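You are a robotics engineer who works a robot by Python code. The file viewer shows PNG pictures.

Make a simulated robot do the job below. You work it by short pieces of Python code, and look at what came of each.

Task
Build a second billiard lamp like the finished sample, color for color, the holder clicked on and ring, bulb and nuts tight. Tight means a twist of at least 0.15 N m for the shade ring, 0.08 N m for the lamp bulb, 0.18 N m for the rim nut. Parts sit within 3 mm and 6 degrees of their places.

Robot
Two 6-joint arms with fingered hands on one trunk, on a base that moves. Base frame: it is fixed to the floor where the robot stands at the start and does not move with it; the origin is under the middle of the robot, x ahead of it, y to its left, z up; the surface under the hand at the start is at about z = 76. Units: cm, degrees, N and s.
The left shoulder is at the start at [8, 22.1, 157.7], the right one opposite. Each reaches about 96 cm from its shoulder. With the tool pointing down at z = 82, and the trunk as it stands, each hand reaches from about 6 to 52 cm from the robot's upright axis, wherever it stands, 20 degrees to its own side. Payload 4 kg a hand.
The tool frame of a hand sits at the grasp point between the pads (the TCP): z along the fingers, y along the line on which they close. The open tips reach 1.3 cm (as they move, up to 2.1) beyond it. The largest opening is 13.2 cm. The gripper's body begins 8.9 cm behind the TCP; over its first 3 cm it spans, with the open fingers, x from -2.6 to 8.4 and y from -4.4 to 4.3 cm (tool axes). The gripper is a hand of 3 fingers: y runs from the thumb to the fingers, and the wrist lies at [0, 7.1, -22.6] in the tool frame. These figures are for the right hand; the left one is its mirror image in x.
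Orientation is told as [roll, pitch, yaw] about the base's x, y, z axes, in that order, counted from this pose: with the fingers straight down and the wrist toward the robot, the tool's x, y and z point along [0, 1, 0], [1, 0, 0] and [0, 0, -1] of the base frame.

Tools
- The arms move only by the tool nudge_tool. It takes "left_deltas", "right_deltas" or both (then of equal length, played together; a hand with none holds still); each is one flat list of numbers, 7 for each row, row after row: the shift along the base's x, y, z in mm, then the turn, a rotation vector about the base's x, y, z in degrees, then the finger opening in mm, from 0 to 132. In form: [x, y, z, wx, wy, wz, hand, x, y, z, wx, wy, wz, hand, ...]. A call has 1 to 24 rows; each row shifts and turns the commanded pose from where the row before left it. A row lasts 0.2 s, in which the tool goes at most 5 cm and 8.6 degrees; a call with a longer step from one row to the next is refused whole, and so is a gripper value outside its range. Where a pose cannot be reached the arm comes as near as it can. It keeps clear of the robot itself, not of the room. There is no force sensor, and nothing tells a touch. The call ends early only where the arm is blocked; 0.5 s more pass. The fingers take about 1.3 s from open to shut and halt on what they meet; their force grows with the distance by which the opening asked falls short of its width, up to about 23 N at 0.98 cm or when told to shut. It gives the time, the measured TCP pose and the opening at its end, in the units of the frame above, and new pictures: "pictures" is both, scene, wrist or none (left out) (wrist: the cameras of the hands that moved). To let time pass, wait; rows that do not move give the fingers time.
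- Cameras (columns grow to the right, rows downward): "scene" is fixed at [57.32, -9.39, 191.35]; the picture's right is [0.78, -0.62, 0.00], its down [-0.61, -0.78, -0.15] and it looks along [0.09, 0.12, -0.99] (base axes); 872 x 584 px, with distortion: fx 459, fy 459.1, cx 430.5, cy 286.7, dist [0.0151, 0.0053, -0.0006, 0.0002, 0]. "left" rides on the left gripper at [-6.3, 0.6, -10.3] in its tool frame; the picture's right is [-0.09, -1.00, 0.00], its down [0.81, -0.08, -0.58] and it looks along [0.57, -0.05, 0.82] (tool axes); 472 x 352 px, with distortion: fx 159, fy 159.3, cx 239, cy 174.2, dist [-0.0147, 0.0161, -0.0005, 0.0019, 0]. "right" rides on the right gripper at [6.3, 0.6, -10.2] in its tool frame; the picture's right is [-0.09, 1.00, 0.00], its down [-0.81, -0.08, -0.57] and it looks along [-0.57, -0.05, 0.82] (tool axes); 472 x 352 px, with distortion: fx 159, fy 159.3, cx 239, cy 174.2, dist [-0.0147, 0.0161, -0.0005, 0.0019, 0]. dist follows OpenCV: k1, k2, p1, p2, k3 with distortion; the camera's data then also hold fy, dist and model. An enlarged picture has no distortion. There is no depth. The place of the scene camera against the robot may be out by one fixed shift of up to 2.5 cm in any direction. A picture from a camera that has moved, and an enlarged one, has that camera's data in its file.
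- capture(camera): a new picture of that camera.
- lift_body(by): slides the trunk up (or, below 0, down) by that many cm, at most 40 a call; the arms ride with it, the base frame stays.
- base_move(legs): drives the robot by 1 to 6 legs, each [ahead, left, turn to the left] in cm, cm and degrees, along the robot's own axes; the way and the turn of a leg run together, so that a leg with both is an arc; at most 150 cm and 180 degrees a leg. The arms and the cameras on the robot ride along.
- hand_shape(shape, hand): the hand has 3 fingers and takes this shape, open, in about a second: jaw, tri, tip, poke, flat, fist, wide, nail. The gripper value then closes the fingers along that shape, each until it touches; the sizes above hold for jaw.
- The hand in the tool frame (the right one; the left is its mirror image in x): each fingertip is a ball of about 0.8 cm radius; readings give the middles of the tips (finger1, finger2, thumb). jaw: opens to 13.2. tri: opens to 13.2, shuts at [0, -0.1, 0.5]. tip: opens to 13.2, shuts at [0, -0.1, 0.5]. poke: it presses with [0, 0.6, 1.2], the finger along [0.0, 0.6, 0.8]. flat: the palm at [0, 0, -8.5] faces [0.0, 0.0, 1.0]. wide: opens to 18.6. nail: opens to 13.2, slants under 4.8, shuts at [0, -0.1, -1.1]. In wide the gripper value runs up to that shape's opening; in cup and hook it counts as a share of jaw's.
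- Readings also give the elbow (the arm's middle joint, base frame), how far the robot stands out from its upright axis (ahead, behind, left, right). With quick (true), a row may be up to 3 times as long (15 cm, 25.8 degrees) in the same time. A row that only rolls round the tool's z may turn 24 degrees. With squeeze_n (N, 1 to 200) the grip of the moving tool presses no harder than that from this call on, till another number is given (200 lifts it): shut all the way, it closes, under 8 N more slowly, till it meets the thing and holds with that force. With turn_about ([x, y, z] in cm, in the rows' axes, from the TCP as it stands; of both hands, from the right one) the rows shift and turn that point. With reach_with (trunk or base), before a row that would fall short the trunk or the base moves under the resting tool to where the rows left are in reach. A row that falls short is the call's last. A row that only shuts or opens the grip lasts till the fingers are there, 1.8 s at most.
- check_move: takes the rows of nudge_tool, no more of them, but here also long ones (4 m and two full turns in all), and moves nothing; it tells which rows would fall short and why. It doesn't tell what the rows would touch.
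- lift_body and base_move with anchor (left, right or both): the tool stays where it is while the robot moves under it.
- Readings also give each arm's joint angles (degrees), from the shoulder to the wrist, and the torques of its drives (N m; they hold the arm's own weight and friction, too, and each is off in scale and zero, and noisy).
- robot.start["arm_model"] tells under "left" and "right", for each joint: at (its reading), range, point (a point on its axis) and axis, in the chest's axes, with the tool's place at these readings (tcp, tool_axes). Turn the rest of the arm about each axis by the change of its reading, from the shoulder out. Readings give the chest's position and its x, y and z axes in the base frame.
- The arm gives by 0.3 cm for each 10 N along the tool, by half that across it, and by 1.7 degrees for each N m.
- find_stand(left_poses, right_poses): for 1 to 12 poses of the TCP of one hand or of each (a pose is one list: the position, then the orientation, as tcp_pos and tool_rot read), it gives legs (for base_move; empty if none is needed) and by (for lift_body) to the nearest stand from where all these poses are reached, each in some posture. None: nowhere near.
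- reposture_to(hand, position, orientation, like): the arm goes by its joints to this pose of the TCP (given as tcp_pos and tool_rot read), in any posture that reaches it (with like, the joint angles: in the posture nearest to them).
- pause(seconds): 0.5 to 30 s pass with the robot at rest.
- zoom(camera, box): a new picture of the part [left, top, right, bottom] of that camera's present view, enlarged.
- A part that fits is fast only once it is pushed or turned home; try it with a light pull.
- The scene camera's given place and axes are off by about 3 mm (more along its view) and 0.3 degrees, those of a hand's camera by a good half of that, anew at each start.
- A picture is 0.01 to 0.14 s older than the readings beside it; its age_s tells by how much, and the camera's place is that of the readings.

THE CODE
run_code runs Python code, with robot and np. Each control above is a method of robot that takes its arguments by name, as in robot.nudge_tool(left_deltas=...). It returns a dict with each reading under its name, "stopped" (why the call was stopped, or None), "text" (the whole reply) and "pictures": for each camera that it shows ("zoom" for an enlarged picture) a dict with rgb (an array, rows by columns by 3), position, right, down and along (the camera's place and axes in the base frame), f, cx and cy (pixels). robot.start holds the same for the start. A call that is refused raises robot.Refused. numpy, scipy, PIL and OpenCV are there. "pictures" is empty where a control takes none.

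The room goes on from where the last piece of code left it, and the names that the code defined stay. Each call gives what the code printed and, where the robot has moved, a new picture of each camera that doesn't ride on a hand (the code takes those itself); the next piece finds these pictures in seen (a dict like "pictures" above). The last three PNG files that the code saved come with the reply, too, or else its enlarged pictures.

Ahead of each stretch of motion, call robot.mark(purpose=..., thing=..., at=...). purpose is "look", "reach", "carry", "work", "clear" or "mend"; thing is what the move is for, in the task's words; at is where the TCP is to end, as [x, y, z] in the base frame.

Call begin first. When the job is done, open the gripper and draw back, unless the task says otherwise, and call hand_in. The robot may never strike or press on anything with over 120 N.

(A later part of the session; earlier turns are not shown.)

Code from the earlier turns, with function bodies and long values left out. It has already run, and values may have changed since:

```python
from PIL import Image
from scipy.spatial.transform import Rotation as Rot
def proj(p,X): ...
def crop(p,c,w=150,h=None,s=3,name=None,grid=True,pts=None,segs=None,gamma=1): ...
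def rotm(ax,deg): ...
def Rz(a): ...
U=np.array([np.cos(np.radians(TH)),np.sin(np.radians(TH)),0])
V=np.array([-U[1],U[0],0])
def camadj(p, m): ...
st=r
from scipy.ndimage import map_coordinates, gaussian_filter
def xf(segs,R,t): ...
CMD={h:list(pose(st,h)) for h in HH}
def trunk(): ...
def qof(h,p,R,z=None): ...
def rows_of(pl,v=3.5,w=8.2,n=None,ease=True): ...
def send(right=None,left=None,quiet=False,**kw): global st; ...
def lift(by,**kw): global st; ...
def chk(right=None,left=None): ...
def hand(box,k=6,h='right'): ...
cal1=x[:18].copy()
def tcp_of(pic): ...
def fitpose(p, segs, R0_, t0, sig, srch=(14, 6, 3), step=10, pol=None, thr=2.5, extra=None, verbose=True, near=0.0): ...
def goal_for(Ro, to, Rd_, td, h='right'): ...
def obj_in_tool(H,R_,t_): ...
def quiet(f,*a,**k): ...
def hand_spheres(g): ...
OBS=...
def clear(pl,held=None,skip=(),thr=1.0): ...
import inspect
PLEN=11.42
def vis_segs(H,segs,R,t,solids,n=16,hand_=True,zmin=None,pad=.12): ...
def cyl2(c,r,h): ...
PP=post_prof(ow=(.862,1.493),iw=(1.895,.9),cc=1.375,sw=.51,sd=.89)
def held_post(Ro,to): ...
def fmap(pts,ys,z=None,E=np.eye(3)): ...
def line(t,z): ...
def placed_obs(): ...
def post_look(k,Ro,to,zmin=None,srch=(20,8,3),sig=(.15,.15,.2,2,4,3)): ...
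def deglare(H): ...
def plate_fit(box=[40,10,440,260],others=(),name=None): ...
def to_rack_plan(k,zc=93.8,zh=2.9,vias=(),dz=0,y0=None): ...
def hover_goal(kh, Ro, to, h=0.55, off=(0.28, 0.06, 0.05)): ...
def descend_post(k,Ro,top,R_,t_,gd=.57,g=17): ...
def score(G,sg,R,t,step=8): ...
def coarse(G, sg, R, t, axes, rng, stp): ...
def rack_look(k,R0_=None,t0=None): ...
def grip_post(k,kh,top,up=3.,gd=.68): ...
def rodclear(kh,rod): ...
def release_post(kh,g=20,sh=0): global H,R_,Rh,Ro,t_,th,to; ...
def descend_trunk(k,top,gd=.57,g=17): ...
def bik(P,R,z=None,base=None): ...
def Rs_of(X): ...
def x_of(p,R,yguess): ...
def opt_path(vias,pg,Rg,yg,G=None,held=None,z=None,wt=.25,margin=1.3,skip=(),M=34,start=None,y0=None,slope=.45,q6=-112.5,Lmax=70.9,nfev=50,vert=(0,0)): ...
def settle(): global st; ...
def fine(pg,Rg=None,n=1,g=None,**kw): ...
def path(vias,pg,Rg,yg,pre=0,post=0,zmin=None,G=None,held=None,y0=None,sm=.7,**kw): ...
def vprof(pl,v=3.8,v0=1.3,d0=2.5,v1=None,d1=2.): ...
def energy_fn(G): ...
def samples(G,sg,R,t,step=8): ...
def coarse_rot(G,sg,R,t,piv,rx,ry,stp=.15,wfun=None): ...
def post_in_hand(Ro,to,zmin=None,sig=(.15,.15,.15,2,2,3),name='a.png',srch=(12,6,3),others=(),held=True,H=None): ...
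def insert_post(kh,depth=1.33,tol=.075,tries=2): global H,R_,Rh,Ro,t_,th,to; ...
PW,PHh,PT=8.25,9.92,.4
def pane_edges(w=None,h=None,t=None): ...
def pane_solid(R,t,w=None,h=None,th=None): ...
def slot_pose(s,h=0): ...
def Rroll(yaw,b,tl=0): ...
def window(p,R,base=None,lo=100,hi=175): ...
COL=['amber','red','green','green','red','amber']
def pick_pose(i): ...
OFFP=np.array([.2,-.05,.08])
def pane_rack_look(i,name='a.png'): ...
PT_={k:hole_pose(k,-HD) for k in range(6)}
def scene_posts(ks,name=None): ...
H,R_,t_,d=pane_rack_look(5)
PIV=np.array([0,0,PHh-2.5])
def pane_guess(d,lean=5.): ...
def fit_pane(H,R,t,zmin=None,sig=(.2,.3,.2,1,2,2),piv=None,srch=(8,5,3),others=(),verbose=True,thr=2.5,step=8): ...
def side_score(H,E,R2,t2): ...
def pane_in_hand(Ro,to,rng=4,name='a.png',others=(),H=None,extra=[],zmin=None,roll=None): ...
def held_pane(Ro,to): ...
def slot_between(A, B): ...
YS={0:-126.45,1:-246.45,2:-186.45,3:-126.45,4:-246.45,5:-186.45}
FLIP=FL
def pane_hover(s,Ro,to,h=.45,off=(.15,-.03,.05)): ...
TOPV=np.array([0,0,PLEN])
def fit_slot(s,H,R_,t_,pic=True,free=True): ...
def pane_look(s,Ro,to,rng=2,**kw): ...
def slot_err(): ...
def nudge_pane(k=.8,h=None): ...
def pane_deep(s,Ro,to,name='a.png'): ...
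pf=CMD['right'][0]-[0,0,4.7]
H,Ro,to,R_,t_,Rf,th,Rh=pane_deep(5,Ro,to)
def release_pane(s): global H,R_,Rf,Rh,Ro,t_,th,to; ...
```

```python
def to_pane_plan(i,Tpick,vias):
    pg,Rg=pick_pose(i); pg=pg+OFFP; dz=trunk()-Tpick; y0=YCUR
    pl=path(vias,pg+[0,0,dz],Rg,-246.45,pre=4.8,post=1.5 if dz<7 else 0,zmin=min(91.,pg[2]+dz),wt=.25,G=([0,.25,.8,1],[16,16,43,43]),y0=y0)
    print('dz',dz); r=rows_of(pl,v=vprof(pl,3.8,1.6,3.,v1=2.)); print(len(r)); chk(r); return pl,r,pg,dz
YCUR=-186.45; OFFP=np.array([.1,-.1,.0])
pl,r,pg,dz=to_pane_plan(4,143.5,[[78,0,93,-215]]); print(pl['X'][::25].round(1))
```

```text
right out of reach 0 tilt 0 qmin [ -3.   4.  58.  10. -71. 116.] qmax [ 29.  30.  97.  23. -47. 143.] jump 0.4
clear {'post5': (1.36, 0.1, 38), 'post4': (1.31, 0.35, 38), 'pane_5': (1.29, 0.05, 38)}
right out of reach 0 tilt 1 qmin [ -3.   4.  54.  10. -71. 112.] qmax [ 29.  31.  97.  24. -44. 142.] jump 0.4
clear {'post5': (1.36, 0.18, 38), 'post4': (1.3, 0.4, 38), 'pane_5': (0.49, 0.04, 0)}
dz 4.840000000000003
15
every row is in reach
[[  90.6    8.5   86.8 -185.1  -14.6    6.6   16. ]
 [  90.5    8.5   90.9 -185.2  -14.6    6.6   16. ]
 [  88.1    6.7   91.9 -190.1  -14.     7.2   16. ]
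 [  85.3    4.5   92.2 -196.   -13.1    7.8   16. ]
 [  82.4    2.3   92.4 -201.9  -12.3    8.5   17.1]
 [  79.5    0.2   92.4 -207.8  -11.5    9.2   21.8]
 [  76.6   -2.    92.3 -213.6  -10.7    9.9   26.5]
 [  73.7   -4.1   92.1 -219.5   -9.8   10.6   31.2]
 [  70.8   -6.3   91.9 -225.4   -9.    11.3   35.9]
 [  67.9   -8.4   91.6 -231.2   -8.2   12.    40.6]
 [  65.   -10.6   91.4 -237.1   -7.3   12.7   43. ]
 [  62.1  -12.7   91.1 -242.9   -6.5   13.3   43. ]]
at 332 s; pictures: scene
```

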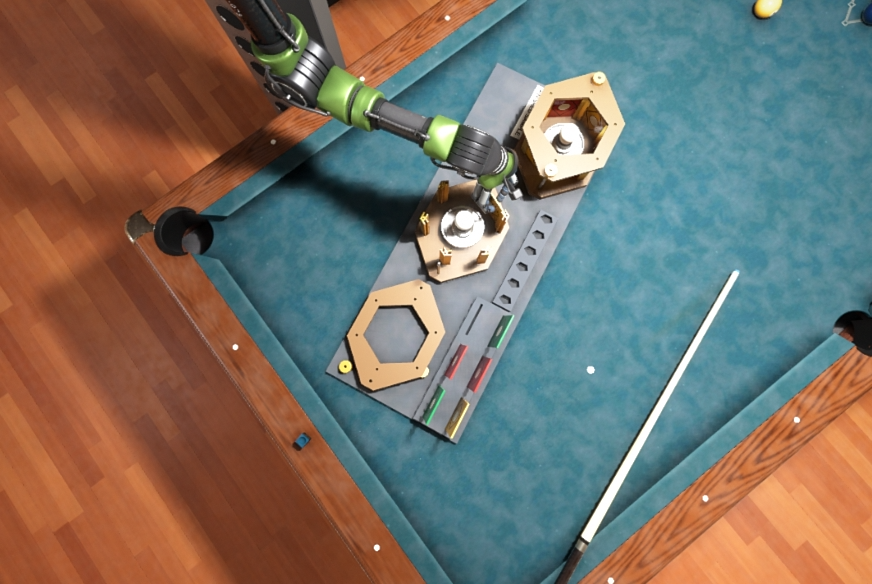

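```python
def take_pane(i,s,r,pg,up):
    global H,Ro,to,R_,t_,d
    robot.mark(purpose='reach',thing=COL[i]+' pane',at=[float(x) for x in pg])
    if r is not None: send(r)
    H,R_,t_,d=pane_rack_look(i,'b.png'); lean=Rot.from_matrix(Rz(-113.55)@R_).as_rotvec(degrees=True)[1]
    assert abs(lean+6.6)<1.5 and np.linalg.norm(d[:2])<.8
    if not -.3<d@V<.35 or abs(d@U)>.6: fine(CMD['right'][0]+d*[1,1,0],n=2)
    lift(d[2]+.05)
    H,R_,t_,d=pane_rack_look(i,'b.png')
    send([[0,0,0,0,0,0,32],[0,0,0,0,0,0,22],[0,0,0,0,0,0,13],[0,0,0,0,0,0,0]],squeeze_n=10,quiet=True)
    del OBS['pn%d'%i]; sp=slot_pose(s)[1]; robot.mark(purpose='carry',thing=COL[i]+' pane',at=[float(sp[0]),float(sp[1]),86.8])
    lift(up); print(st['right_width'],st['right_fingertips'])
    Ro,to=pane_guess(d+[0,0,.1]); H,Ro,to,R_,t_=pane_in_hand(Ro,to)
def to_slot_plan(s,vias):
    pg,Rg=pane_hover(s,Ro,to,h=.4,off=OFFS); print(pg,bik(pg[None],Rg[None]))
    pl=path(vias,pg,Rg,YS[s],post=1.,held=held_pane(Ro,to),wt=1.,margin=1.,y0=-246.45)
    r=rows_of(pl,v=vprof(pl,2.6,2.6,v1=1.)); print(len(r)); chk(r); return pl,r
OFFS=np.array([.1,-.03,-.1])
take_pane(4,3,r,pg,14.2)
pl,r=to_slot_plan(3,[]); print(pl['X'][::30].round(1))
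```

```text
t 335.5 right [ 60.21 -14.08  89.57] [14.7, -0.1, 113.7] w 4.16 | dev [-0.143 -0.097  0.09 ] [ 0.212 -0.236  0.153] | trunk 148.48 q [ 29.4  31.4  53.6  11.2 -43.7 141.2] tq [-1.78 18.72  8.11  0.41  0.54 -0.04]
 fit [ 0.    -0.     0.     0.    -0.005 -0.01 ] sd [0.008 0.007 0.031 0.    0.158 0.114] n 73 med 0.37 inl 0.79
foot [ 60.384 -14.21   76.842] top [ 60.845 -15.267  86.695] tcp [ 60.204 -13.995  89.72 ] lean [ 0.017 -6.669 -0.283]
to go: U 0.08 V 0.03 z -4.96
t 336.8 right [ 60.24 -13.9   84.71] [14.8, -0.1, 113.5] w 4.16 | dev [-0.113  0.083  0.137] [ 0.172 -0.144 -0.047] | trunk 143.49 q [ 29.4  31.2  53.7  11.2 -43.7 141.1] tq [-1.41 19.61  7.7   0.47  0.58 -0.01]
 fit [ 0.    -0.001 -0.002 -0.    -0.018 -0.017] sd [0.006 0.007 0.017 0.    0.119 0.122] n 88 med 0.67 inl 0.76
foot [ 60.349 -14.158  76.768] top [ 60.814 -15.225  86.62 ] tcp [ 60.157 -13.891  84.782] lean [ 0.018 -6.74  -0.31 ]
to go: U 0.07 V -0.02 z -0.09
t 342.8 right [ 60.28 -13.98  98.85] [14.8, -0.1, 113.5] w 0.0 | dev [-0.073  0.003  0.077] [ 0.172 -0.144 -0.047] | trunk 157.44 q [ 29.3  31.   54.6  11.  -44.3 141.3] tq [-1.21 18.87  8.84  0.32  0.43  0.05]
0.0 [[1.22, 0.77, 0.5], [-1.27, 0.78, 0.52], [-0.02, -0.78, 0.35]]
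 fit [ 0.     0.     0.     0.006 -0.001 -0.   ] sd [0.002 0.008 0.015 0.231 0.026 0.039] n 126 med 0.22 inl 0.97
grip point in tool [-0.209 -0.005  0.51 ] foot [-2.11  -0.552  7.661] lean 4.22 yaw 0.47 roll -14.89 score 2.63
[77.559  2.839 97.199] (array([[  21.631,   17.557,   73.504,   33.908, -110.175,   39.586]]), array([62.023]))
right out of reach 0 tilt 0 qmin [  22.   17.   55.   11. -112.   41.] qmax [ 30.  31.  75.  40. -44. 142.] jump 0.7
clear {'post3': (0.96, 0.99, 'held'), 'post4': (0.91, 0.99, 'held')}
right out of reach 0 tilt 0 qmin [  22.   18.   55.   11. -111.   40.] qmax [ 30.  31.  75.  40. -44. 142.] jump 0.6
clear {'rodB': (1.33, 0.77, 'held'), 'post3': (0.48, 0.99, 'held'), 'post4': (0.33, 0.99, 'held')}
18
every row is in reach
[[  60.4  -14.    98.8 -246.4   -6.    13.8    0. ]
 [  62.1  -12.3   98.8 -234.1   -6.6   11.4    0. ]
 [  63.9  -10.6   98.8 -221.7   -7.3    9.     0. ]
 [  65.6   -8.8   98.8 -209.3   -7.9    6.6    0. ]
 [  67.4   -7.1   98.7 -196.9   -8.5    4.2    0. ]
 [  69.2   -5.4   98.7 -184.5   -9.1    1.8    0. ]
 [  70.9   -3.7   98.7 -172.1   -9.8   -0.6    0. ]
 [  72.7   -2.    98.7 -159.7  -10.4   -3.     0. ]
 [  74.4   -0.3   98.7 -147.3  -11.    -5.4    0. ]
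 [  76.2    1.5   98.6 -135.   -11.7   -7.8    0. ]]
at 343 s; pictures: scene, b.png, a.png
```

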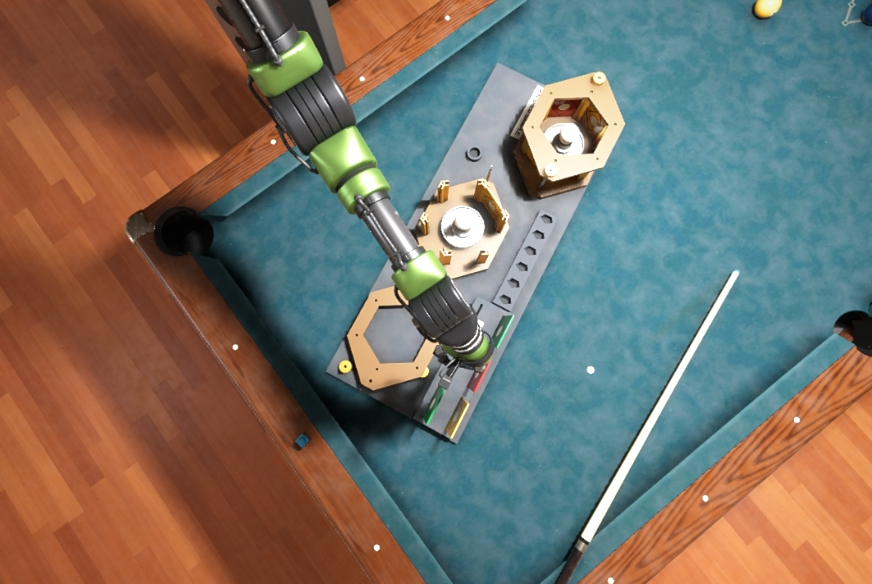

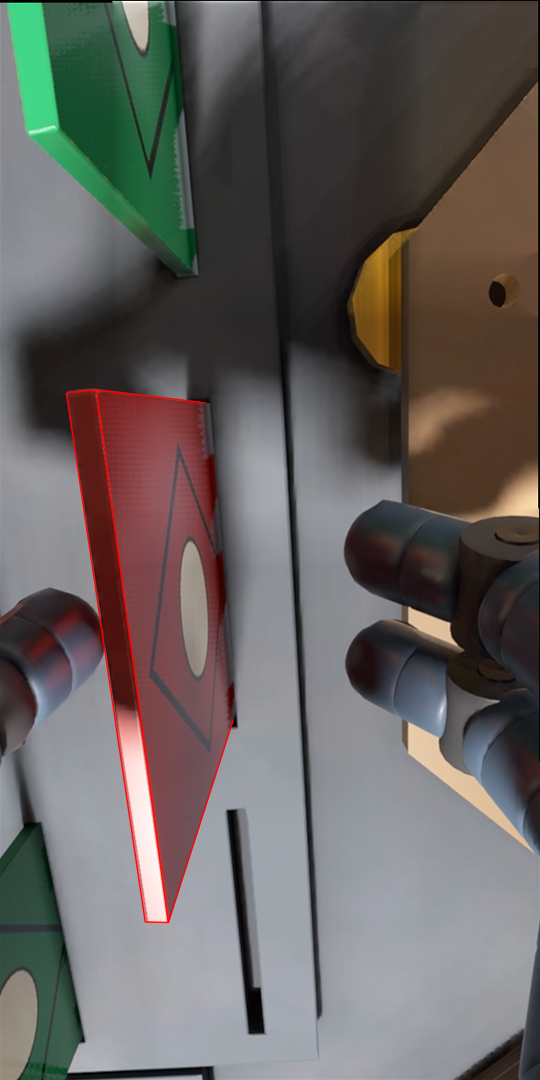

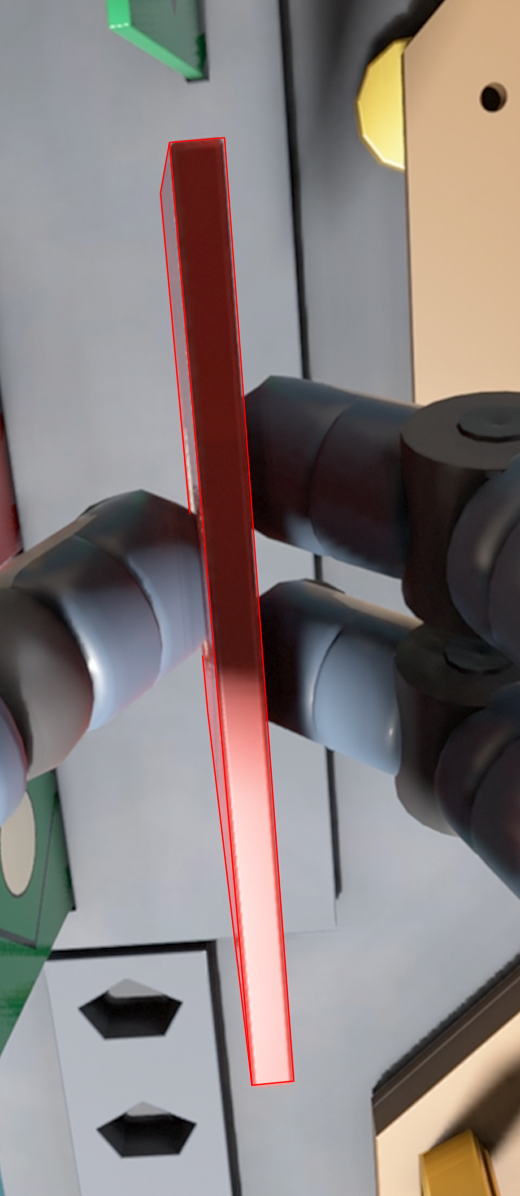

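```python
send(r); settle()
H,Ro,to,R_,t_,Rf,th,Rh=pane_look(3,Ro,to,rng=3)
crop(H,np.array(H['rgb'].shape[1::-1])/2,255,520,s=1.1,name='b.png',gamma=.7,grid=False);
```

```text
t 346.8 right [77.41  2.97 97.38] [14.7, -4.0, -126.5] w 0.0 | dev [-0.149  0.131  0.181] [ 0.301  0.005 -0.392] | trunk 157.45 q [  22.1   17.5   73.9   33.9 -110.8   39.9] tq [-1.37 14.58  7.2   0.82 -0.18 -0.03]
 fit [-0.     0.002  0.003  0.044 -0.001  0.001] sd [0.002 0.007 0.014 0.189 0.027 0.037] n 125 med 0.23 inl 0.97
grip point in tool [-0.141  0.     0.42 ] foot [-1.913 -0.569  7.604] lean 4.40 yaw 0.50 roll -13.86 score 2.76
 fit [-0.     0.001  0.002 -0.     0.    -0.002] sd [0.004 0.004 0.016 0.    0.    0.055] n 128 med 0.51 inl 0.85
  post far 8 segs; own shift [0.001 0.    0.   ] -0.0
  post near 10 segs; own shift [ 0.    -0.001 -0.   ] -0.1
slot length 8.43 foot [-0.089 -0.153  0.752] near end [-0.095  3.971  0.798] far end [-0.083 -4.278  0.706] rot [0.63  0.474 0.085]
at 347 s; pictures: scene, a.png, b.png
```

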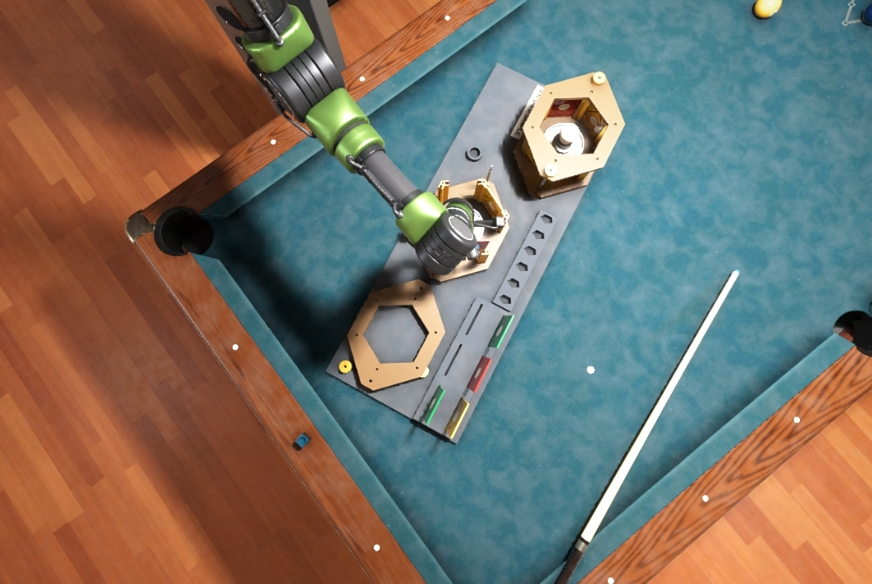

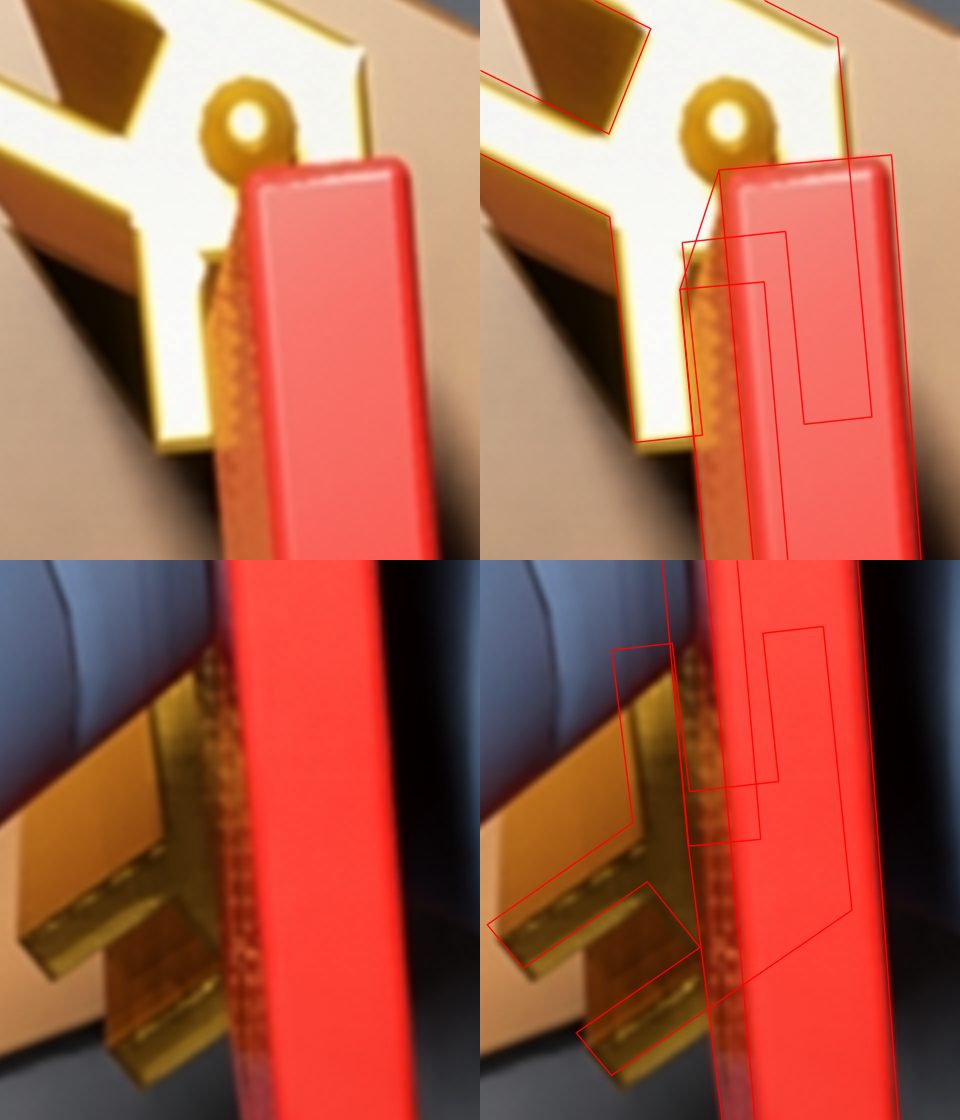

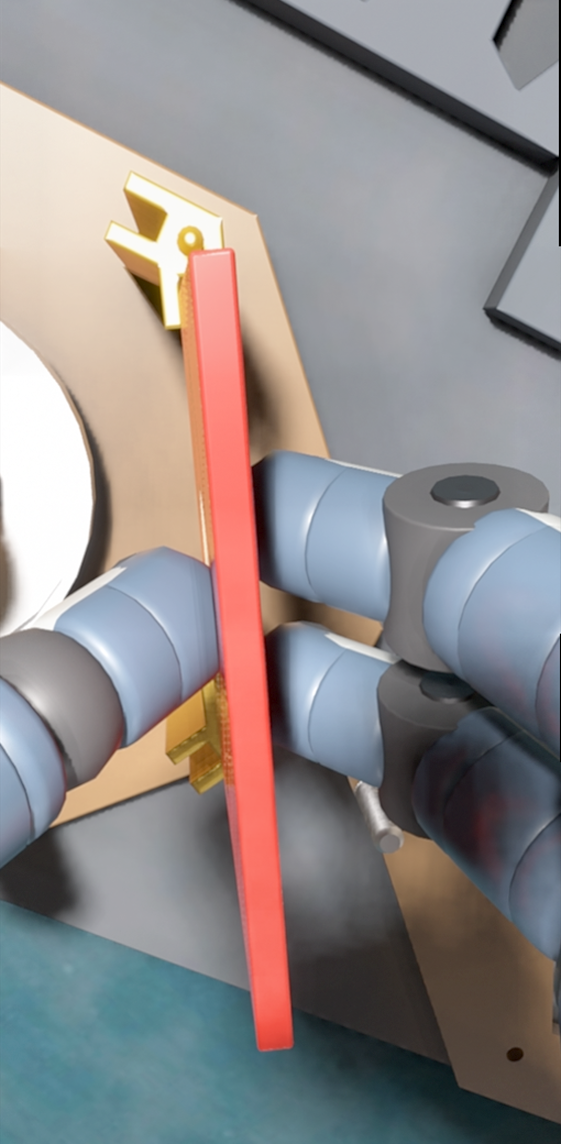

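```python
from scipy.optimize import minimize
def inset(P,b):
    n=len(P); E=np.roll(P,-1,0)-P; E/=np.linalg.norm(E,axis=1,keepdims=True); N=np.c_[-E[:,1],E[:,0]]
    if np.sum(P[:,0]*np.roll(P[:,1],-1)-np.roll(P[:,0],-1)*P[:,1])<0: N=-N
    N0=np.roll(N,1,0); return P+b*(N+N0)/(1+(N*N0).sum(1))[:,None]
PPi=inset(PP,.052)
def post_top2():
    n=len(PP); return [(np.r_[PP[i],PLEN-.03],np.r_[PP[(i+1)%n],PLEN-.03]) for i in range(n)]+[(np.r_[PPi[i],PLEN+.01],np.r_[PPi[(i+1)%n],PLEN+.01]) for i in range(n)]
def energy2(G,cap=25):
    f=np.stack([gaussian_filter(np.sqrt(G['rgb'][...,c].astype(np.float32)/255)*255,.6) for c in range(3)],0); gx=np.gradient(f,axis=2); gy=np.gradient(f,axis=1)
    def E(P,T_):
        u=proj(G,P); co=[u[:,1],u[:,0]]
        g=np.sqrt(np.mean([(map_coordinates(gx[c],co,order=1)*T_[:,1]-map_coordinates(gy[c],co,order=1)*T_[:,0])**2 for c in range(3)],0)); return np.sqrt(cap*np.tanh(g/cap))
    return E
def fit_energy(G,E,sg,R,t,sig,grid=None,step=2.5):
    P,T_=samples(G,sg,R,t,step); sig=np.array(sig,float); ix=np.where(sig>0)[0]
    def PS(v):
        x=np.zeros(6); x[ix]=v*sig[ix]; return R@Rot.from_rotvec(x[3:],degrees=True).as_matrix(),t+R@x[:3]
    def f(v): R2,t2=PS(v); return -E(P@R2.T+t2,T_).sum()+.5*(v@v)*2
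    v0=np.zeros(len(ix))
    if grid:
        gs=np.arange(-grid[0],grid[0]+1e-6,grid[1]); c=[(f(np.r_[a/sig[0],b/sig[1],np.zeros(len(ix)-2)]),a,b) for a in gs for b in gs]; _,a,b=min(c); v0[:2]=a/sig[0],b/sig[1]
    st_=np.array([.02,.02,.06,.3,.3,.25])[ix]/sig[ix]
    s=minimize(f,v0,method='Nelder-Mead',options=dict(initial_simplex=np.r_[[v0],v0+np.diag(st_)],xatol=1e-3,fatol=1e-2,maxiter=600))
    return *PS(s.x),-s.fun/len(P)
def fit_slot(s,H,R_,t_,pic=True,free=True):
    E=energy2(H); ks=(s,(s+1)%6); occ=[pane_solid(R_,t_,PW+.12,PHh,PT+.1)]+[pane_solid(*slot_pose(int(k[-1])),PW,PHh-.3) for k in OBS if k.startswith('pane_')]
    Rs_,ts_,_=slot_between(PT_[ks[0]],PT_[ks[1]]); R,t=Rs_,ts_.copy()
    loc=[(Rs_.T@PT_[k][0],Rs_.T@(PT_[k][1]-ts_)) for k in ks]
    def segs_of(R,t):
        out=[]
        for Rl,tl in loc:
            Rw,tw=R@Rl,t+R@tl; out.append(xf(vis_segs(H,post_top2(),Rw,tw,occ+[cyl2(tw+Rw@[.31,0,PLEN],.29,.62)],n=10,pad=.05),Rl,tl))
        return out
    best=None
    for dz in(-.12,.12):
        R1,t1,sc=fit_energy(H,E,sum(segs_of(R,t),[]),R,t+[0,0,dz],[.4,.4,.15,0,0,.4],grid=(.45,.03),step=4)
        R1,t1,sc=fit_energy(H,E,sum(segs_of(R1,t1),[]),R1,t1,[.3,.3,.15,0,0,.4],grid=(.09,.015))
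        if best is None or sc>best[2]: best=(R1,t1,sc)
    R,t,sc=best; P2=[]; dr=[]; out=' posts: dz %.2f score %.2f'%(t[2]-ts_[2],sc)
    for (Rl,tl),sg in zip(loc,segs_of(R,t)):
        Rw,tw=R@Rl,t+R@tl+TOPV; sl=[(Rl.T@(a-tl)-TOPV,Rl.T@(b-tl)-TOPV) for a,b in sg]
        near=(R_.T@(tw-t_))[1]>0
        if free and len(sl)>=3: R2,t2,_=fit_energy(H,E,sl,Rw,tw,[.04,.04,0,0,0,.7 if near else 0],grid=(.045,.015))
        else: R2,t2=Rw,tw
        P2.append((R2,t2-TOPV)); out+=' | %s %d segs shift %s %.1f'%('near' if near else 'far',len(sl),(R.T@(t2-tw))[:2],Rot.from_matrix(Rw.T@R2).as_rotvec(degrees=True)[2])
    print(out)
    Rh,th,L=slot_between(*P2); Rf=Rh@Rz(FLIP[s])
    ends=[Rh.T@(t_+R_@[0,y,0]-th) for y in(PW/2,-PW/2)]
    print('slot length %.2f'%L,'foot',Rh.T@(t_-th),'near end',ends[0],'far end',ends[1],'rot',Rot.from_matrix(Rf.T@R_).as_rotvec(degrees=True))
    if pic:
        sp=xf(vis_segs(H,pane_edges(),R_,t_,[pane_solid(R_,t_)],n=24),R_,t_)+xf([e for e in pane_edges() if e[0][2]<1 and e[1][2]<1],R_,t_); ims=[]
        for y in(PW/2,-PW/2):
            c=proj(H,t_+R_@[0,y,0]); ims.append(np.hstack([crop(H,c,60,70,s=4,gamma=1.,grid=False),crop(H,c,60,70,s=4,gamma=1.,grid=False,segs=sp+sum([xf(post_top2()[:14],*p) for p in P2],[]))]))
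        Image.fromarray(np.vstack(ims)).save('a.png')
    return Rf,th,Rh
def pane_look(s,Ro,to,rng=2,**kw):
    H=hand([205,65,290,240],k=6)
    H,Ro,to,R_,t_=pane_in_hand(Ro,to,H=H,name=None,rng=rng,roll=1e-4,others=[OBS['post%d'%k] for k in(s,(s+1)%6)] if kw.pop('inside',False) else ())
    Rf,th,Rh=fit_slot(s,H,R_,t_,**kw); return H,Ro,to,R_,t_,Rf,th,Rh
def set_roll(Ro,to,roll):
    cur=np.degrees(np.arctan2(-Ro[0,2],-Ro[2,2])); tp=to+Ro[:,2]*PHh
    for sgn in(1,-1):
        R2=Ro@rotm((1,0,0),sgn*(roll-cur))
        if abs(np.degrees(np.arctan2(-R2[0,2],-R2[2,2]))-roll)<.05: return R2,tp-R2[:,2]*PHh
Ro,to=set_roll(Ro,to,-14.92)
H,Ro,to,R_,t_,Rf,th,Rh=pane_look(3,Ro,to)
```

```text
fit [ 0.  0.  0.  0.  0. -0.] sd [0.002 0.003 0.007 0.    0.027 0.038] n 121 med 0.23 inl 0.93
grip point in tool [-0.194 -0.002  0.475] foot [-2.1   -0.575  7.625] lean 4.42 yaw 0.46 roll -14.92 score 2.75
 posts: dz 0.33 score 3.26 | far 16 segs shift [0.002 0.001] 0.0 | near 21 segs shift [-0.004 -0.003] -0.6
slot length 8.42 foot [-0.113 -0.296  0.465] near end [-0.091  3.828  0.434] far end [-0.135 -4.421  0.495] rot [-0.429  0.489 -0.306]
at 347 s; pictures: a.png
```

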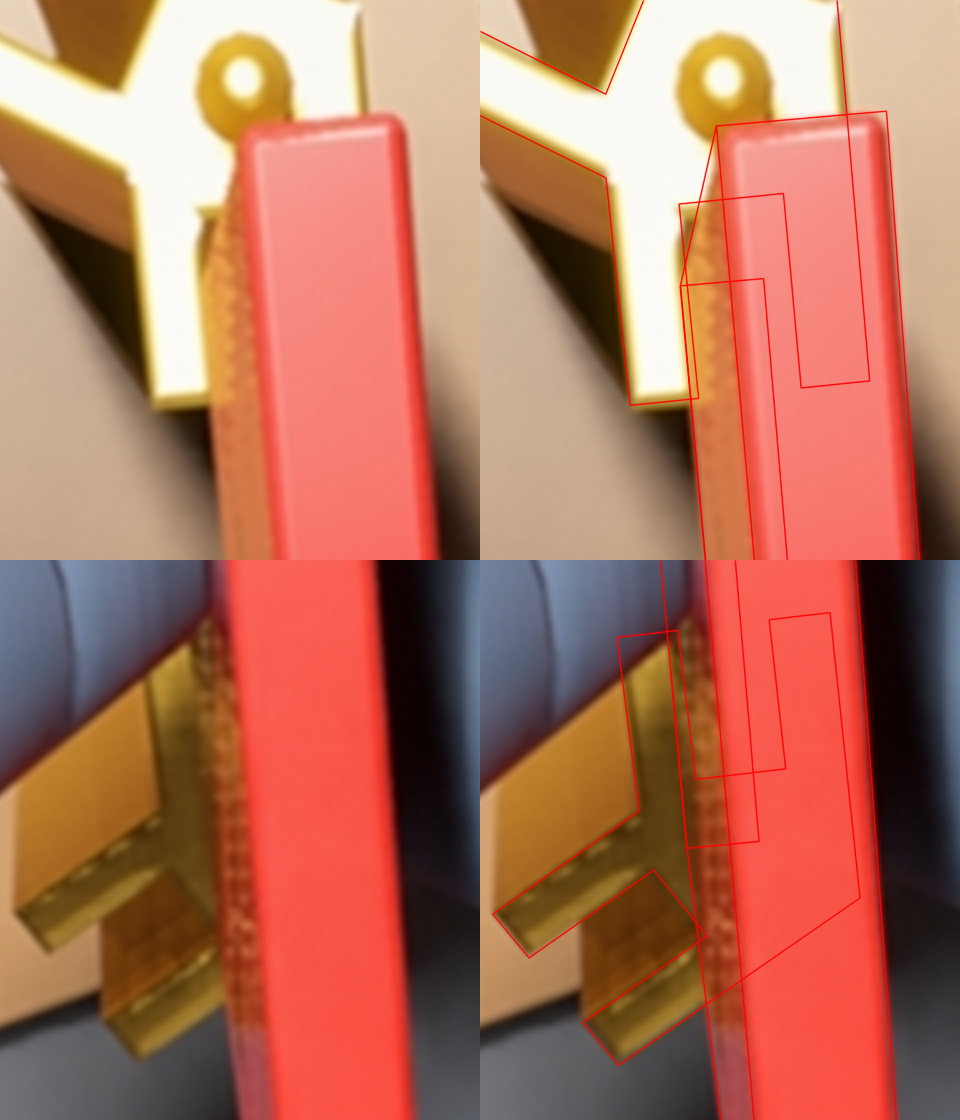

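```python
def align_pane(s,tries=3):
    global H,Ro,to,R_,t_,Rf,th,Rh
    for it in range(tries):
        e,ends,rv=slot_err()
        if np.abs(ends).max()<.04 and abs(e[1])<.07 and np.abs(rv[:2]).max()<.6: break
        if np.linalg.norm(e[:2])>.15 or np.abs(rv[:2]).max()>=.6:
            pg,Rg=goal_for(R_,t_,Rf,th+[0,0,np.clip(e[2],.35,.45)]+Rh@[e[0]*.1,e[1]*.1,0]); fine(pg,Rg,n=2)
        else: nudge_pane(.85)
        H,Ro,to,R_,t_,Rf,th,Rh=pane_look(s,Ro,to)
    e,ends,rv=slot_err(); assert np.abs(ends).max()<.05 and abs(e[1])<.085,'off'
def enter_pane(s):
    global H,Ro,to,R_,t_,Rf,th,Rh
    g0=to+Ro@PIV; lift(-slot_err()[0][2]-.6)
    H,Ro,to,R_,t_,Rf,th,Rh=pane_look(s,Ro,to,inside=True); print('slip',to+Ro@PIV-g0)
align_pane(3); enter_pane(3)
```

```text
fit [-0.     0.     0.    -0.     0.    -0.001] sd [0.002 0.003 0.007 0.    0.026 0.037] n 132 med 0.26 inl 0.95
grip point in tool [-0.196 -0.002  0.475] foot [-2.102 -0.578  7.626] lean 4.45 yaw 0.48 roll -14.92 score 2.91
 posts: dz 0.30 score 3.25 | far 22 segs shift [0.002 0.001] 0.0 | near 21 segs shift [-0.002 -0.005] -0.7
slot length 8.42 foot [0.06  0.031 0.387] near end [0.051 4.155 0.385] far end [ 0.07  -4.094  0.389] rot [-0.04  -0.016  0.135]
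 fit [-0.  0.  0. -0.  0. -0.] sd [0.002 0.003 0.007 0.    0.027 0.037] n 124 med 0.27 inl 0.97
grip point in tool [-0.197 -0.004  0.478] foot [-2.102 -0.577  7.629] lean 4.43 yaw 0.47 roll -14.92 score 2.83
 posts: dz 0.24 score 3.27 | far 20 segs shift [0.004 0.003] 0.0 | near 19 segs shift [ 0.001 -0.006] -0.6
slot length 8.42 foot [-0.006  0.044  0.393] near end [-0.022  4.169  0.395] far end [ 0.009 -4.081  0.392] rot [ 0.018 -0.099  0.223]
t 349.9 right [77.63  2.81 96.46] [15.0, -4.5, -126.0] w 0.0 | dev [-0.091  0.067  0.26 ] [ 0.369  0.113 -0.063] | trunk 156.64 q [  21.8   17.5   73.5   33.7 -110.    39.2] tq [-1.83 14.67  7.31  0.84 -0.14  0.  ]
 fit [-0.  0. -0. -0.  0. -0.] sd [0.002 0.003 0.007 0.    0.027 0.039] n 129 med 0.24 inl 0.95
grip point in tool [-0.181 -0.003  0.462] foot [-2.089 -0.557  7.614] lean 4.27 yaw 0.64 roll -14.93 score 2.75
 posts: dz 0.41 score 3.39 | far 20 segs shift [ 0.001 -0.001] 0.0 | near 19 segs shift [-0.001 -0.003] -0.6
slot length 8.43 foot [-0.012  0.044 -0.689] near end [-0.029  4.169 -0.683] far end [ 0.005 -4.081 -0.695] rot [ 0.075 -0.254  0.243]
slip [ 0.015  0.    -0.016]
at 350 s; pictures: scene, a.png
```

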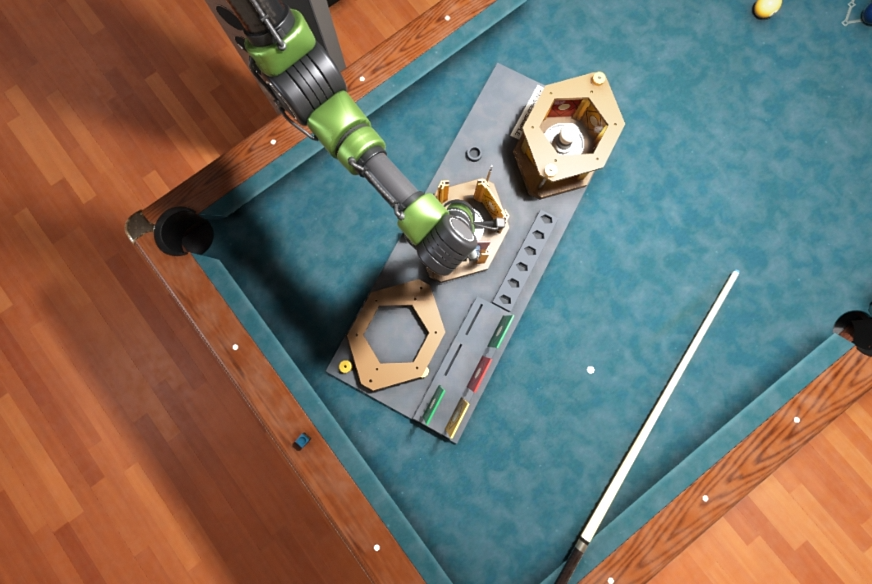

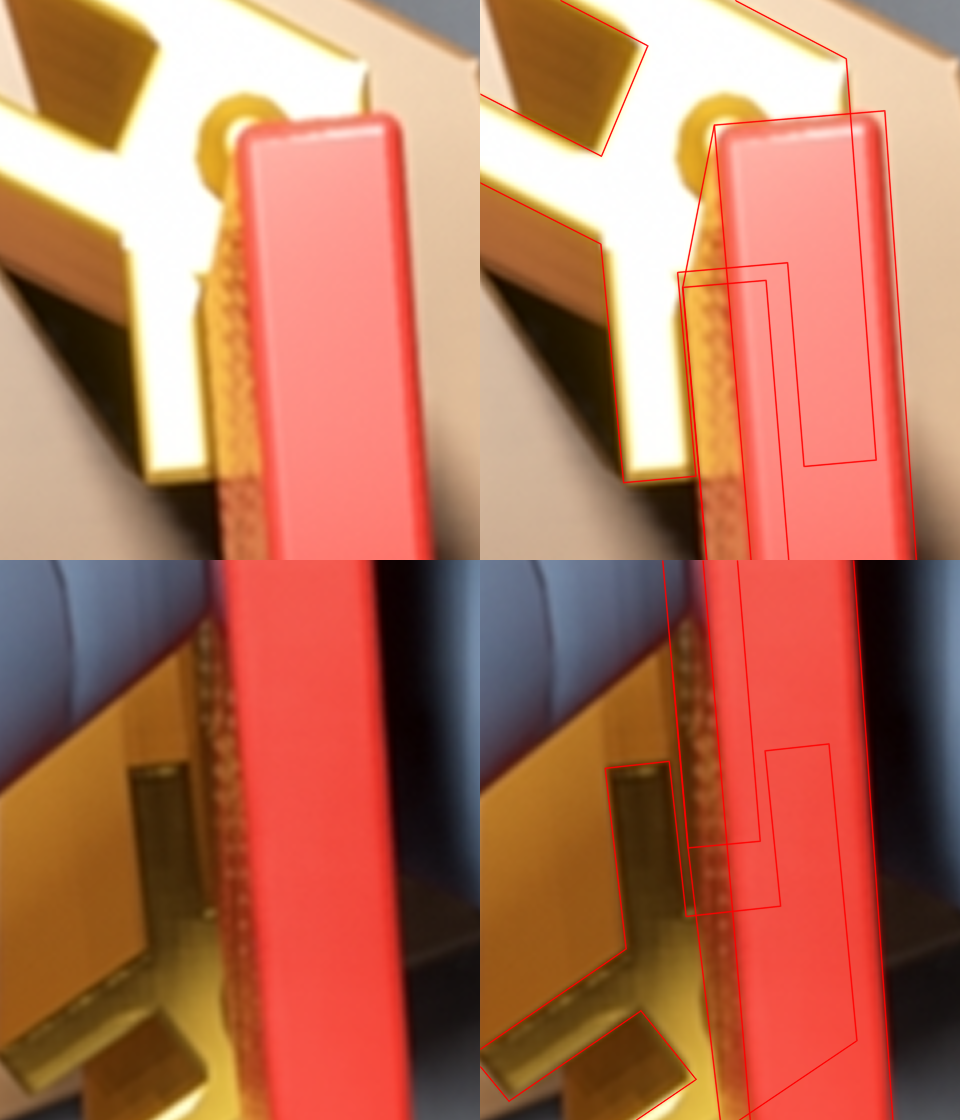

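```python
def seat_pane(s):
    global H,Ro,to,R_,t_,Rf,th,Rh
    dz=CMD['right'][0][2]-(86.87+((to+Ro@PIV)[2]-.515)); print('down',dz)
    clear(dict(P=np.array([CMD['right'][0]-[0,0,dz]]),R=[CMD['right'][1]],G=[16]),thr=0)
    lift(-dz); H,Ro,to,R_,t_,Rf,th,Rh=pane_deep(s,Ro,to)
pf=CMD['right'][0]*[1,1,0]+[0,0,86.8]; clear(dict(P=np.array([pf]),R=[CMD['right'][1]],G=[16]),thr=1)
S_=hand_spheres(16); assert (OBS['rodB'](pf+S_[:,:3]@CMD['right'][1].T)-S_[:,3]).min()>.4
seat_pane(3)
```

```text
clear {'bulb': (2.03, 0.0, 32), 'post3': (2.07, 0.0, 14), 'post4': (1.15, 0.0, 0)}
down 9.383415219894204
clear {'post4': (1.15, 0.0, 0)}
t 351.7 right [77.67  2.91 87.03] [15.0, -4.5, -126.0] w 0.01 | dev [-0.051  0.167  0.213] [ 0.369  0.113 -0.063] | trunk 147.26 q [  21.9   17.5   73.7   33.6 -110.    39.1] tq [-1.5  15.08  7.23  0.82 -0.2  -0.01]
grip point in tool [-0.111 -0.002  0.429] yaw 0.41
 posts: dz 0.16 score 3.03 | far 29 segs shift [0.002 0.   ] 0.0 | near 26 segs shift [ 0.005 -0.015] -1.0
slot length 8.41 foot [ 0.006  0.069 -9.801] near end [ 0.004  4.193 -9.8  ] far end [ 0.008 -4.055 -9.803] rot [ 0.001 -0.326  0.029]
pane top in slot frame [-0.054  0.071  0.122]
at 352 s; pictures: scene, a.png
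```

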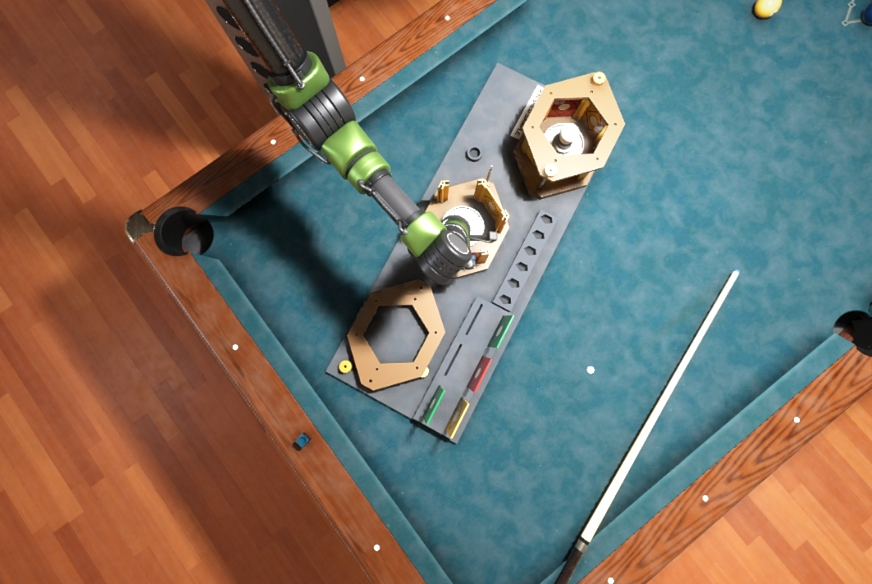

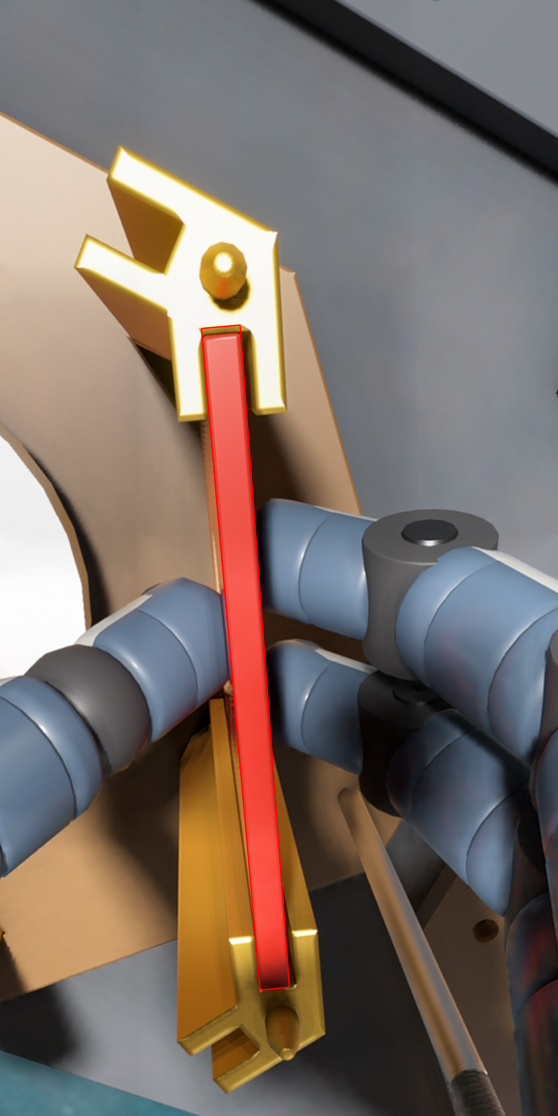

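```python
release_pane(3)
src=inspect.getsource(path).replace("y0=None,sm=.7,","y0=None,sm=.7,preR=None,").replace("start=(p0+pre,R0_)","start=(p0+pre,R0_ if preR is None else preR)").replace("[np.r_[p0,X[0,3:]]]","[np.r_[x_of(p0,R0_,y0),X[0,6]]]")
path_src=src; exec(src)
def to_pane_plan(i,Tpick,vias,roll=0):
    pg,Rg=pick_pose(i); pg=pg+OFFP; dz=trunk()-Tpick; y0=YCUR; n=Rh[:,0]*np.sign(Rh[:,0]@CMD['right'][1][:,1])
    pl=path(vias,pg+[0,0,dz],Rg,-246.45,pre=4.7,preR=rotm(n,roll)@CMD['right'][1],post=1.5 if dz<6 else 0,zmin=min(91.,pg[2]+dz),wt=.25,G=([0,.25,.8,1],[16,16,43,43]),y0=y0)
    print('dz',dz); r=rows_of(pl,v=vprof(pl,3.8,1.6,3.,v1=2.)); print(len(r)); chk(r); return pl,r,pg,dz
YCUR=-126.45; n=Rh[:,0]
for b in(0,6,10,14): print(b,bik((CMD['right'][0]+[0,0,4.7])[None],(rotm(n,b)@CMD['right'][1])[None])[0])
pl,r,pg,dz=to_pane_plan(3,140.3,[[66,-7,92,-190]],roll=13); print(pl['X'][::25].round(1))
```

```text
grip point in tool [-0.207  0.038  0.459] yaw 0.47
 posts: dz 0.22 score 3.13 | far 30 segs shift [0.003 0.002] 0.0 | near 28 segs shift [ 0.003 -0.008] -0.7
slot length 8.42 foot [ 0.031 -0.    -9.937] near end [ 0.02   4.124 -9.932] far end [ 0.043 -4.124 -9.943] rot [ 0.058 -0.17   0.165]
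pane top in slot frame [-0.002 -0.008 -0.014]
0 [[  21.467   17.158   81.598   35.631 -115.979   43.942]]
6 [[  23.592   14.804   83.665   38.963 -113.624   40.038]]
10 [[  25.031   13.354   84.606   41.251 -112.027   37.212]]
14 [[  26.476   12.009   85.2     43.596 -110.441   34.206]]
right out of reach 0 tilt 0 qmin [  26.   12.   34.   21. -111.   35.] qmax [ 38.  45.  85.  48. -41. 126.] jump 0.7
clear {'pane_3': (1.31, 0.04, 38)}
right out of reach 0 tilt 15 qmin [  21.   13.   34.   21. -111.   36.] qmax [ 38.  45.  85.  48. -41. 126.] jump 0.6
clear {'post4': (1.15, 0.03, 0), 'pane_3': (0.5, 0.0, 0)}
dz 6.949999999999989
19
every row is in reach
[[  77.7    2.7   86.8 -125.3  -12.7   -9.7   16. ]
 [  77.7    2.7   90.6 -125.8  -19.   -18.    16. ]
 [  75.8    1.3   91.8 -134.4  -19.5  -17.7   16. ]
 [  73.2   -0.7   91.8 -145.6  -18.2  -14.5   16. ]
 [  70.6   -2.7   91.8 -156.9  -16.8  -11.4   16.5]
 [  68.1   -4.7   91.8 -168.1  -15.4   -8.2   20.9]
 [  65.5   -6.6   91.7 -179.4  -14.1   -5.1   25.5]
 [  62.9   -8.6   91.7 -190.6  -12.7   -1.9   30.1]
 [  60.3  -10.6   91.7 -201.9  -11.4    1.3   34.7]
 [  57.7  -12.6   91.7 -213.1  -10.     4.4   39.3]
 [  55.1  -14.6   91.6 -224.4   -8.7    7.6   43. ]
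 [  52.6  -16.5   91.6 -235.6   -7.3   10.7   43. ]]
at 353 s; pictures: scene, a.png
```

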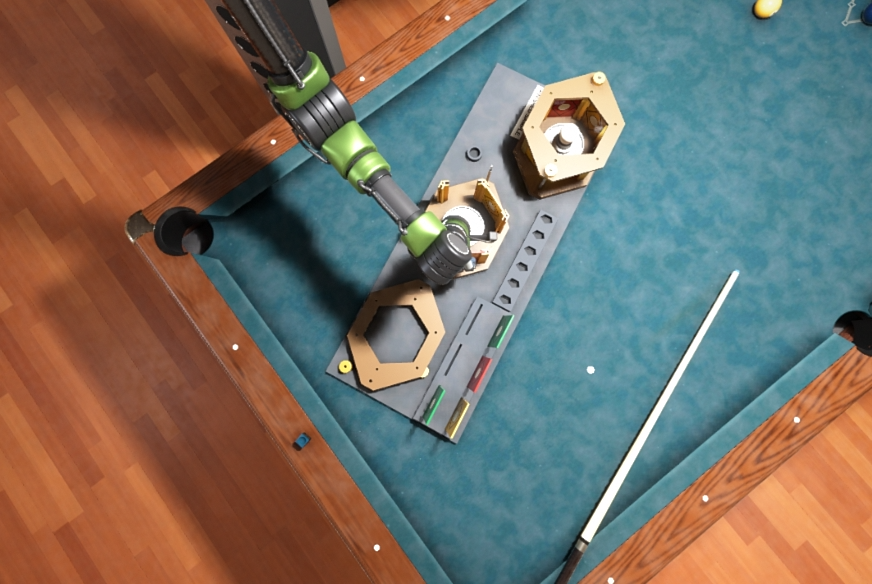

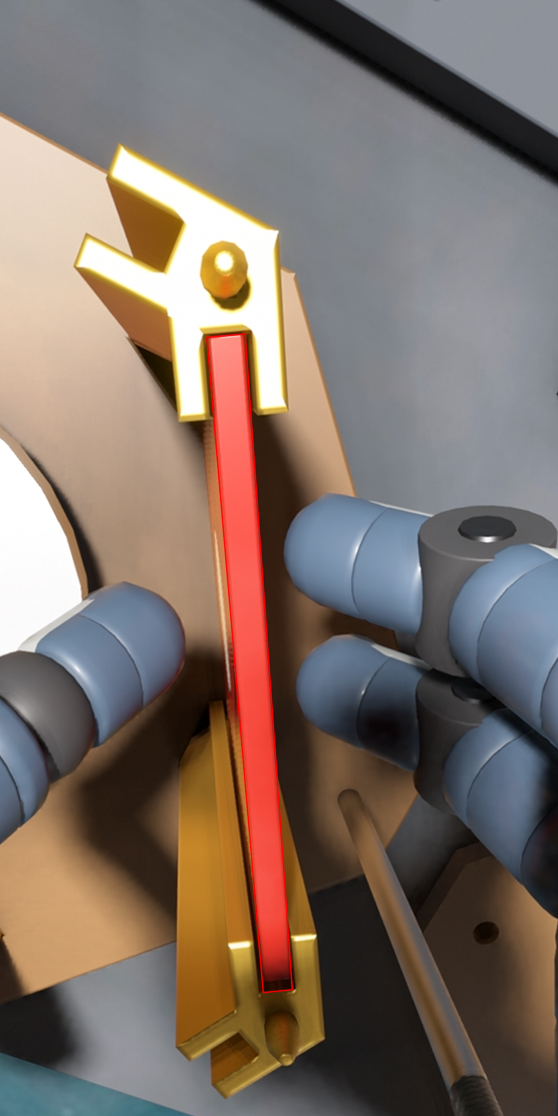

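```python
pl,r,pg,dz=to_pane_plan(3,140.3,[[66,-7,92,-190]],roll=8)
assert min(qof('right',p,R)[5] for p,R in zip(pl['P'],pl['R']))>-114
take_pane(3,1,r,pg,14.2)
scene_posts([0,1,4,5],'c.png')
pl,r=to_slot_plan(1,[]); print(pl['X'][::30].round(1))
```

```text
right out of reach 0 tilt 0 qmin [  24.   14.   34.   21. -113.   39.] qmax [ 38.  45.  84.  45. -41. 126.] jump 0.7
clear {'pane_3': (1.31, 0.04, 38)}
right out of reach 0 tilt 10 qmin [  21.   14.   34.   21. -113.   39.] qmax [ 38.  45.  84.  45. -41. 126.] jump 0.6
clear {'post4': (1.15, 0.04, 0), 'pane_3': (0.5, 0.0, 0)}
dz 6.949999999999989
19
every row is in reach
t 358.5 right [ 50.14 -18.37  91.83] [14.8, 0.1, 113.7] w 4.17 | dev [0.049 0.07  0.24 ] [-0.011 -0.224  0.153] | trunk 147.25 q [ 38.4  45.   35.1  21.  -41.4 126.2] tq [-1.37 21.7   8.02  0.42  0.37  0.08]
 fit [-0.001 -0.    -0.009  0.    -0.017  0.002] sd [0.009 0.009 0.044 0.    0.184 0.149] n 69 med 0.54 inl 0.84
foot [ 50.104 -18.481  76.821] top [ 50.566 -19.54   86.674] tcp [ 49.907 -18.179  91.981] lean [ 0.006 -6.691 -0.103]
to go: U 0.06 V -0.06 z -7.24
t 359.9 right [ 50.11 -18.4   84.63] [14.9, 0.1, 113.7] w 4.17 | dev [0.019 0.04  0.23 ] [-0.051 -0.133  0.153] | trunk 140.05 q [ 38.4  45.   35.2  21.  -41.5 126.3] tq [-1.24 21.98  7.3   0.52  0.51  0.  ]
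 fit [-0.    -0.    -0.002 -0.    -0.015 -0.008] sd [0.005 0.005 0.017 0.    0.111 0.095] n 77 med 0.43 inl 0.94
foot [ 50.193 -18.579  76.741] top [ 50.661 -19.653  86.592] tcp [ 49.97  -18.325  84.708] lean [ 0.016 -6.779 -0.279]
to go: U 0.10 V -0.02 z -0.05
t 365.4 right [ 49.99 -18.42  98.66] [14.9, 0.1, 113.7] w 0.07 | dev [-0.101  0.02   0.06 ] [-0.051 -0.133  0.153] | trunk 154.21 q [ 38.4  45.   35.1  21.  -41.4 126.2] tq [-1.02 21.98  7.98  0.4   0.4   0.02]
0.07 [[1.2, 0.76, 0.47], [-1.29, 0.63, 0.48], [0.03, -0.9, 0.37]]
 fit [-0.004  0.005  0.003  0.129 -0.038 -0.073] sd [0.002 0.01  0.02  0.302 0.025 0.039] n 129 med 0.23 inl 0.98
grip point in tool [-0.217 -0.07   0.388] foot [-2.198 -0.653  7.515] lean 4.50 yaw 0.27 roll -15.53 score 2.22
0 top off (radial,tangential) [-0.062 -0.028] yaw -1.4
1 top off (radial,tangential) [-0.049 -0.034] yaw 0.2
4 top off (radial,tangential) [-0.051  0.004] yaw 1.3
5 top off (radial,tangential) [-0.018 -0.009] yaw 0.6
[78.986 16.935 97.09 ] (array([[  -5.081,  -11.181,  112.224,  -16.969,  -66.565, -178.014]]), array([46.363]))
right out of reach 0 tilt 1 qmin [  -5.  -11.   34.  -17.  -70. -179.] qmax [ 38.  45. 114.  21. -41. 179.] jump 357.8
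clear {'rodB': (0.99, 0.62, 'held'), 'post2': (0.85, 0.99, 'held')}
right out of reach 0 tilt 1 qmin [  -5.  -11.   34.  -17.  -70. -180.] qmax [ 38.  45. 114.  21. -41. 180.] jump 359.6
clear {'rodB': (0.98, 0.56, 'held'), 'post1': (0.35, 0.99, 'held'), 'post2': (0.47, 0.99, 'held')}
21
right hand would fall short: row 19, 20 (row 19: joint 6 at its end (1 is at the shoulder); short by 1.3 cm and 3.0 degrees; another posture of the arm reaches the last pose; with reach_with the robot looks for a place from which the rows are in reach)
[[  50.1  -18.4   98.6 -246.4   -6.    13.8    0. ]
 [  53.   -14.6   99.  -245.    -5.6   14.     0. ]
 [  55.9  -10.8   99.3 -243.6   -5.1   14.3    0. ]
 [  58.8   -7.    99.6 -242.1   -4.7   14.5    0. ]
 [  61.8   -3.2   99.8 -240.6   -4.3   14.8    0. ]
 [  64.7    0.6   99.8 -239.1   -3.8   15.     0. ]
 [  67.7    4.4   99.8 -237.4   -3.4   15.3    0. ]
 [  70.7    8.1   99.7 -235.9   -3.    15.5    0. ]
 [  73.7   11.9   99.4 -235.5   -2.4   15.4    0. ]
 [  76.9   15.1   98.8 -239.6   -1.9   15.2    0. ]]
at 365 s; pictures: scene, b.png, a.png, c.png
```

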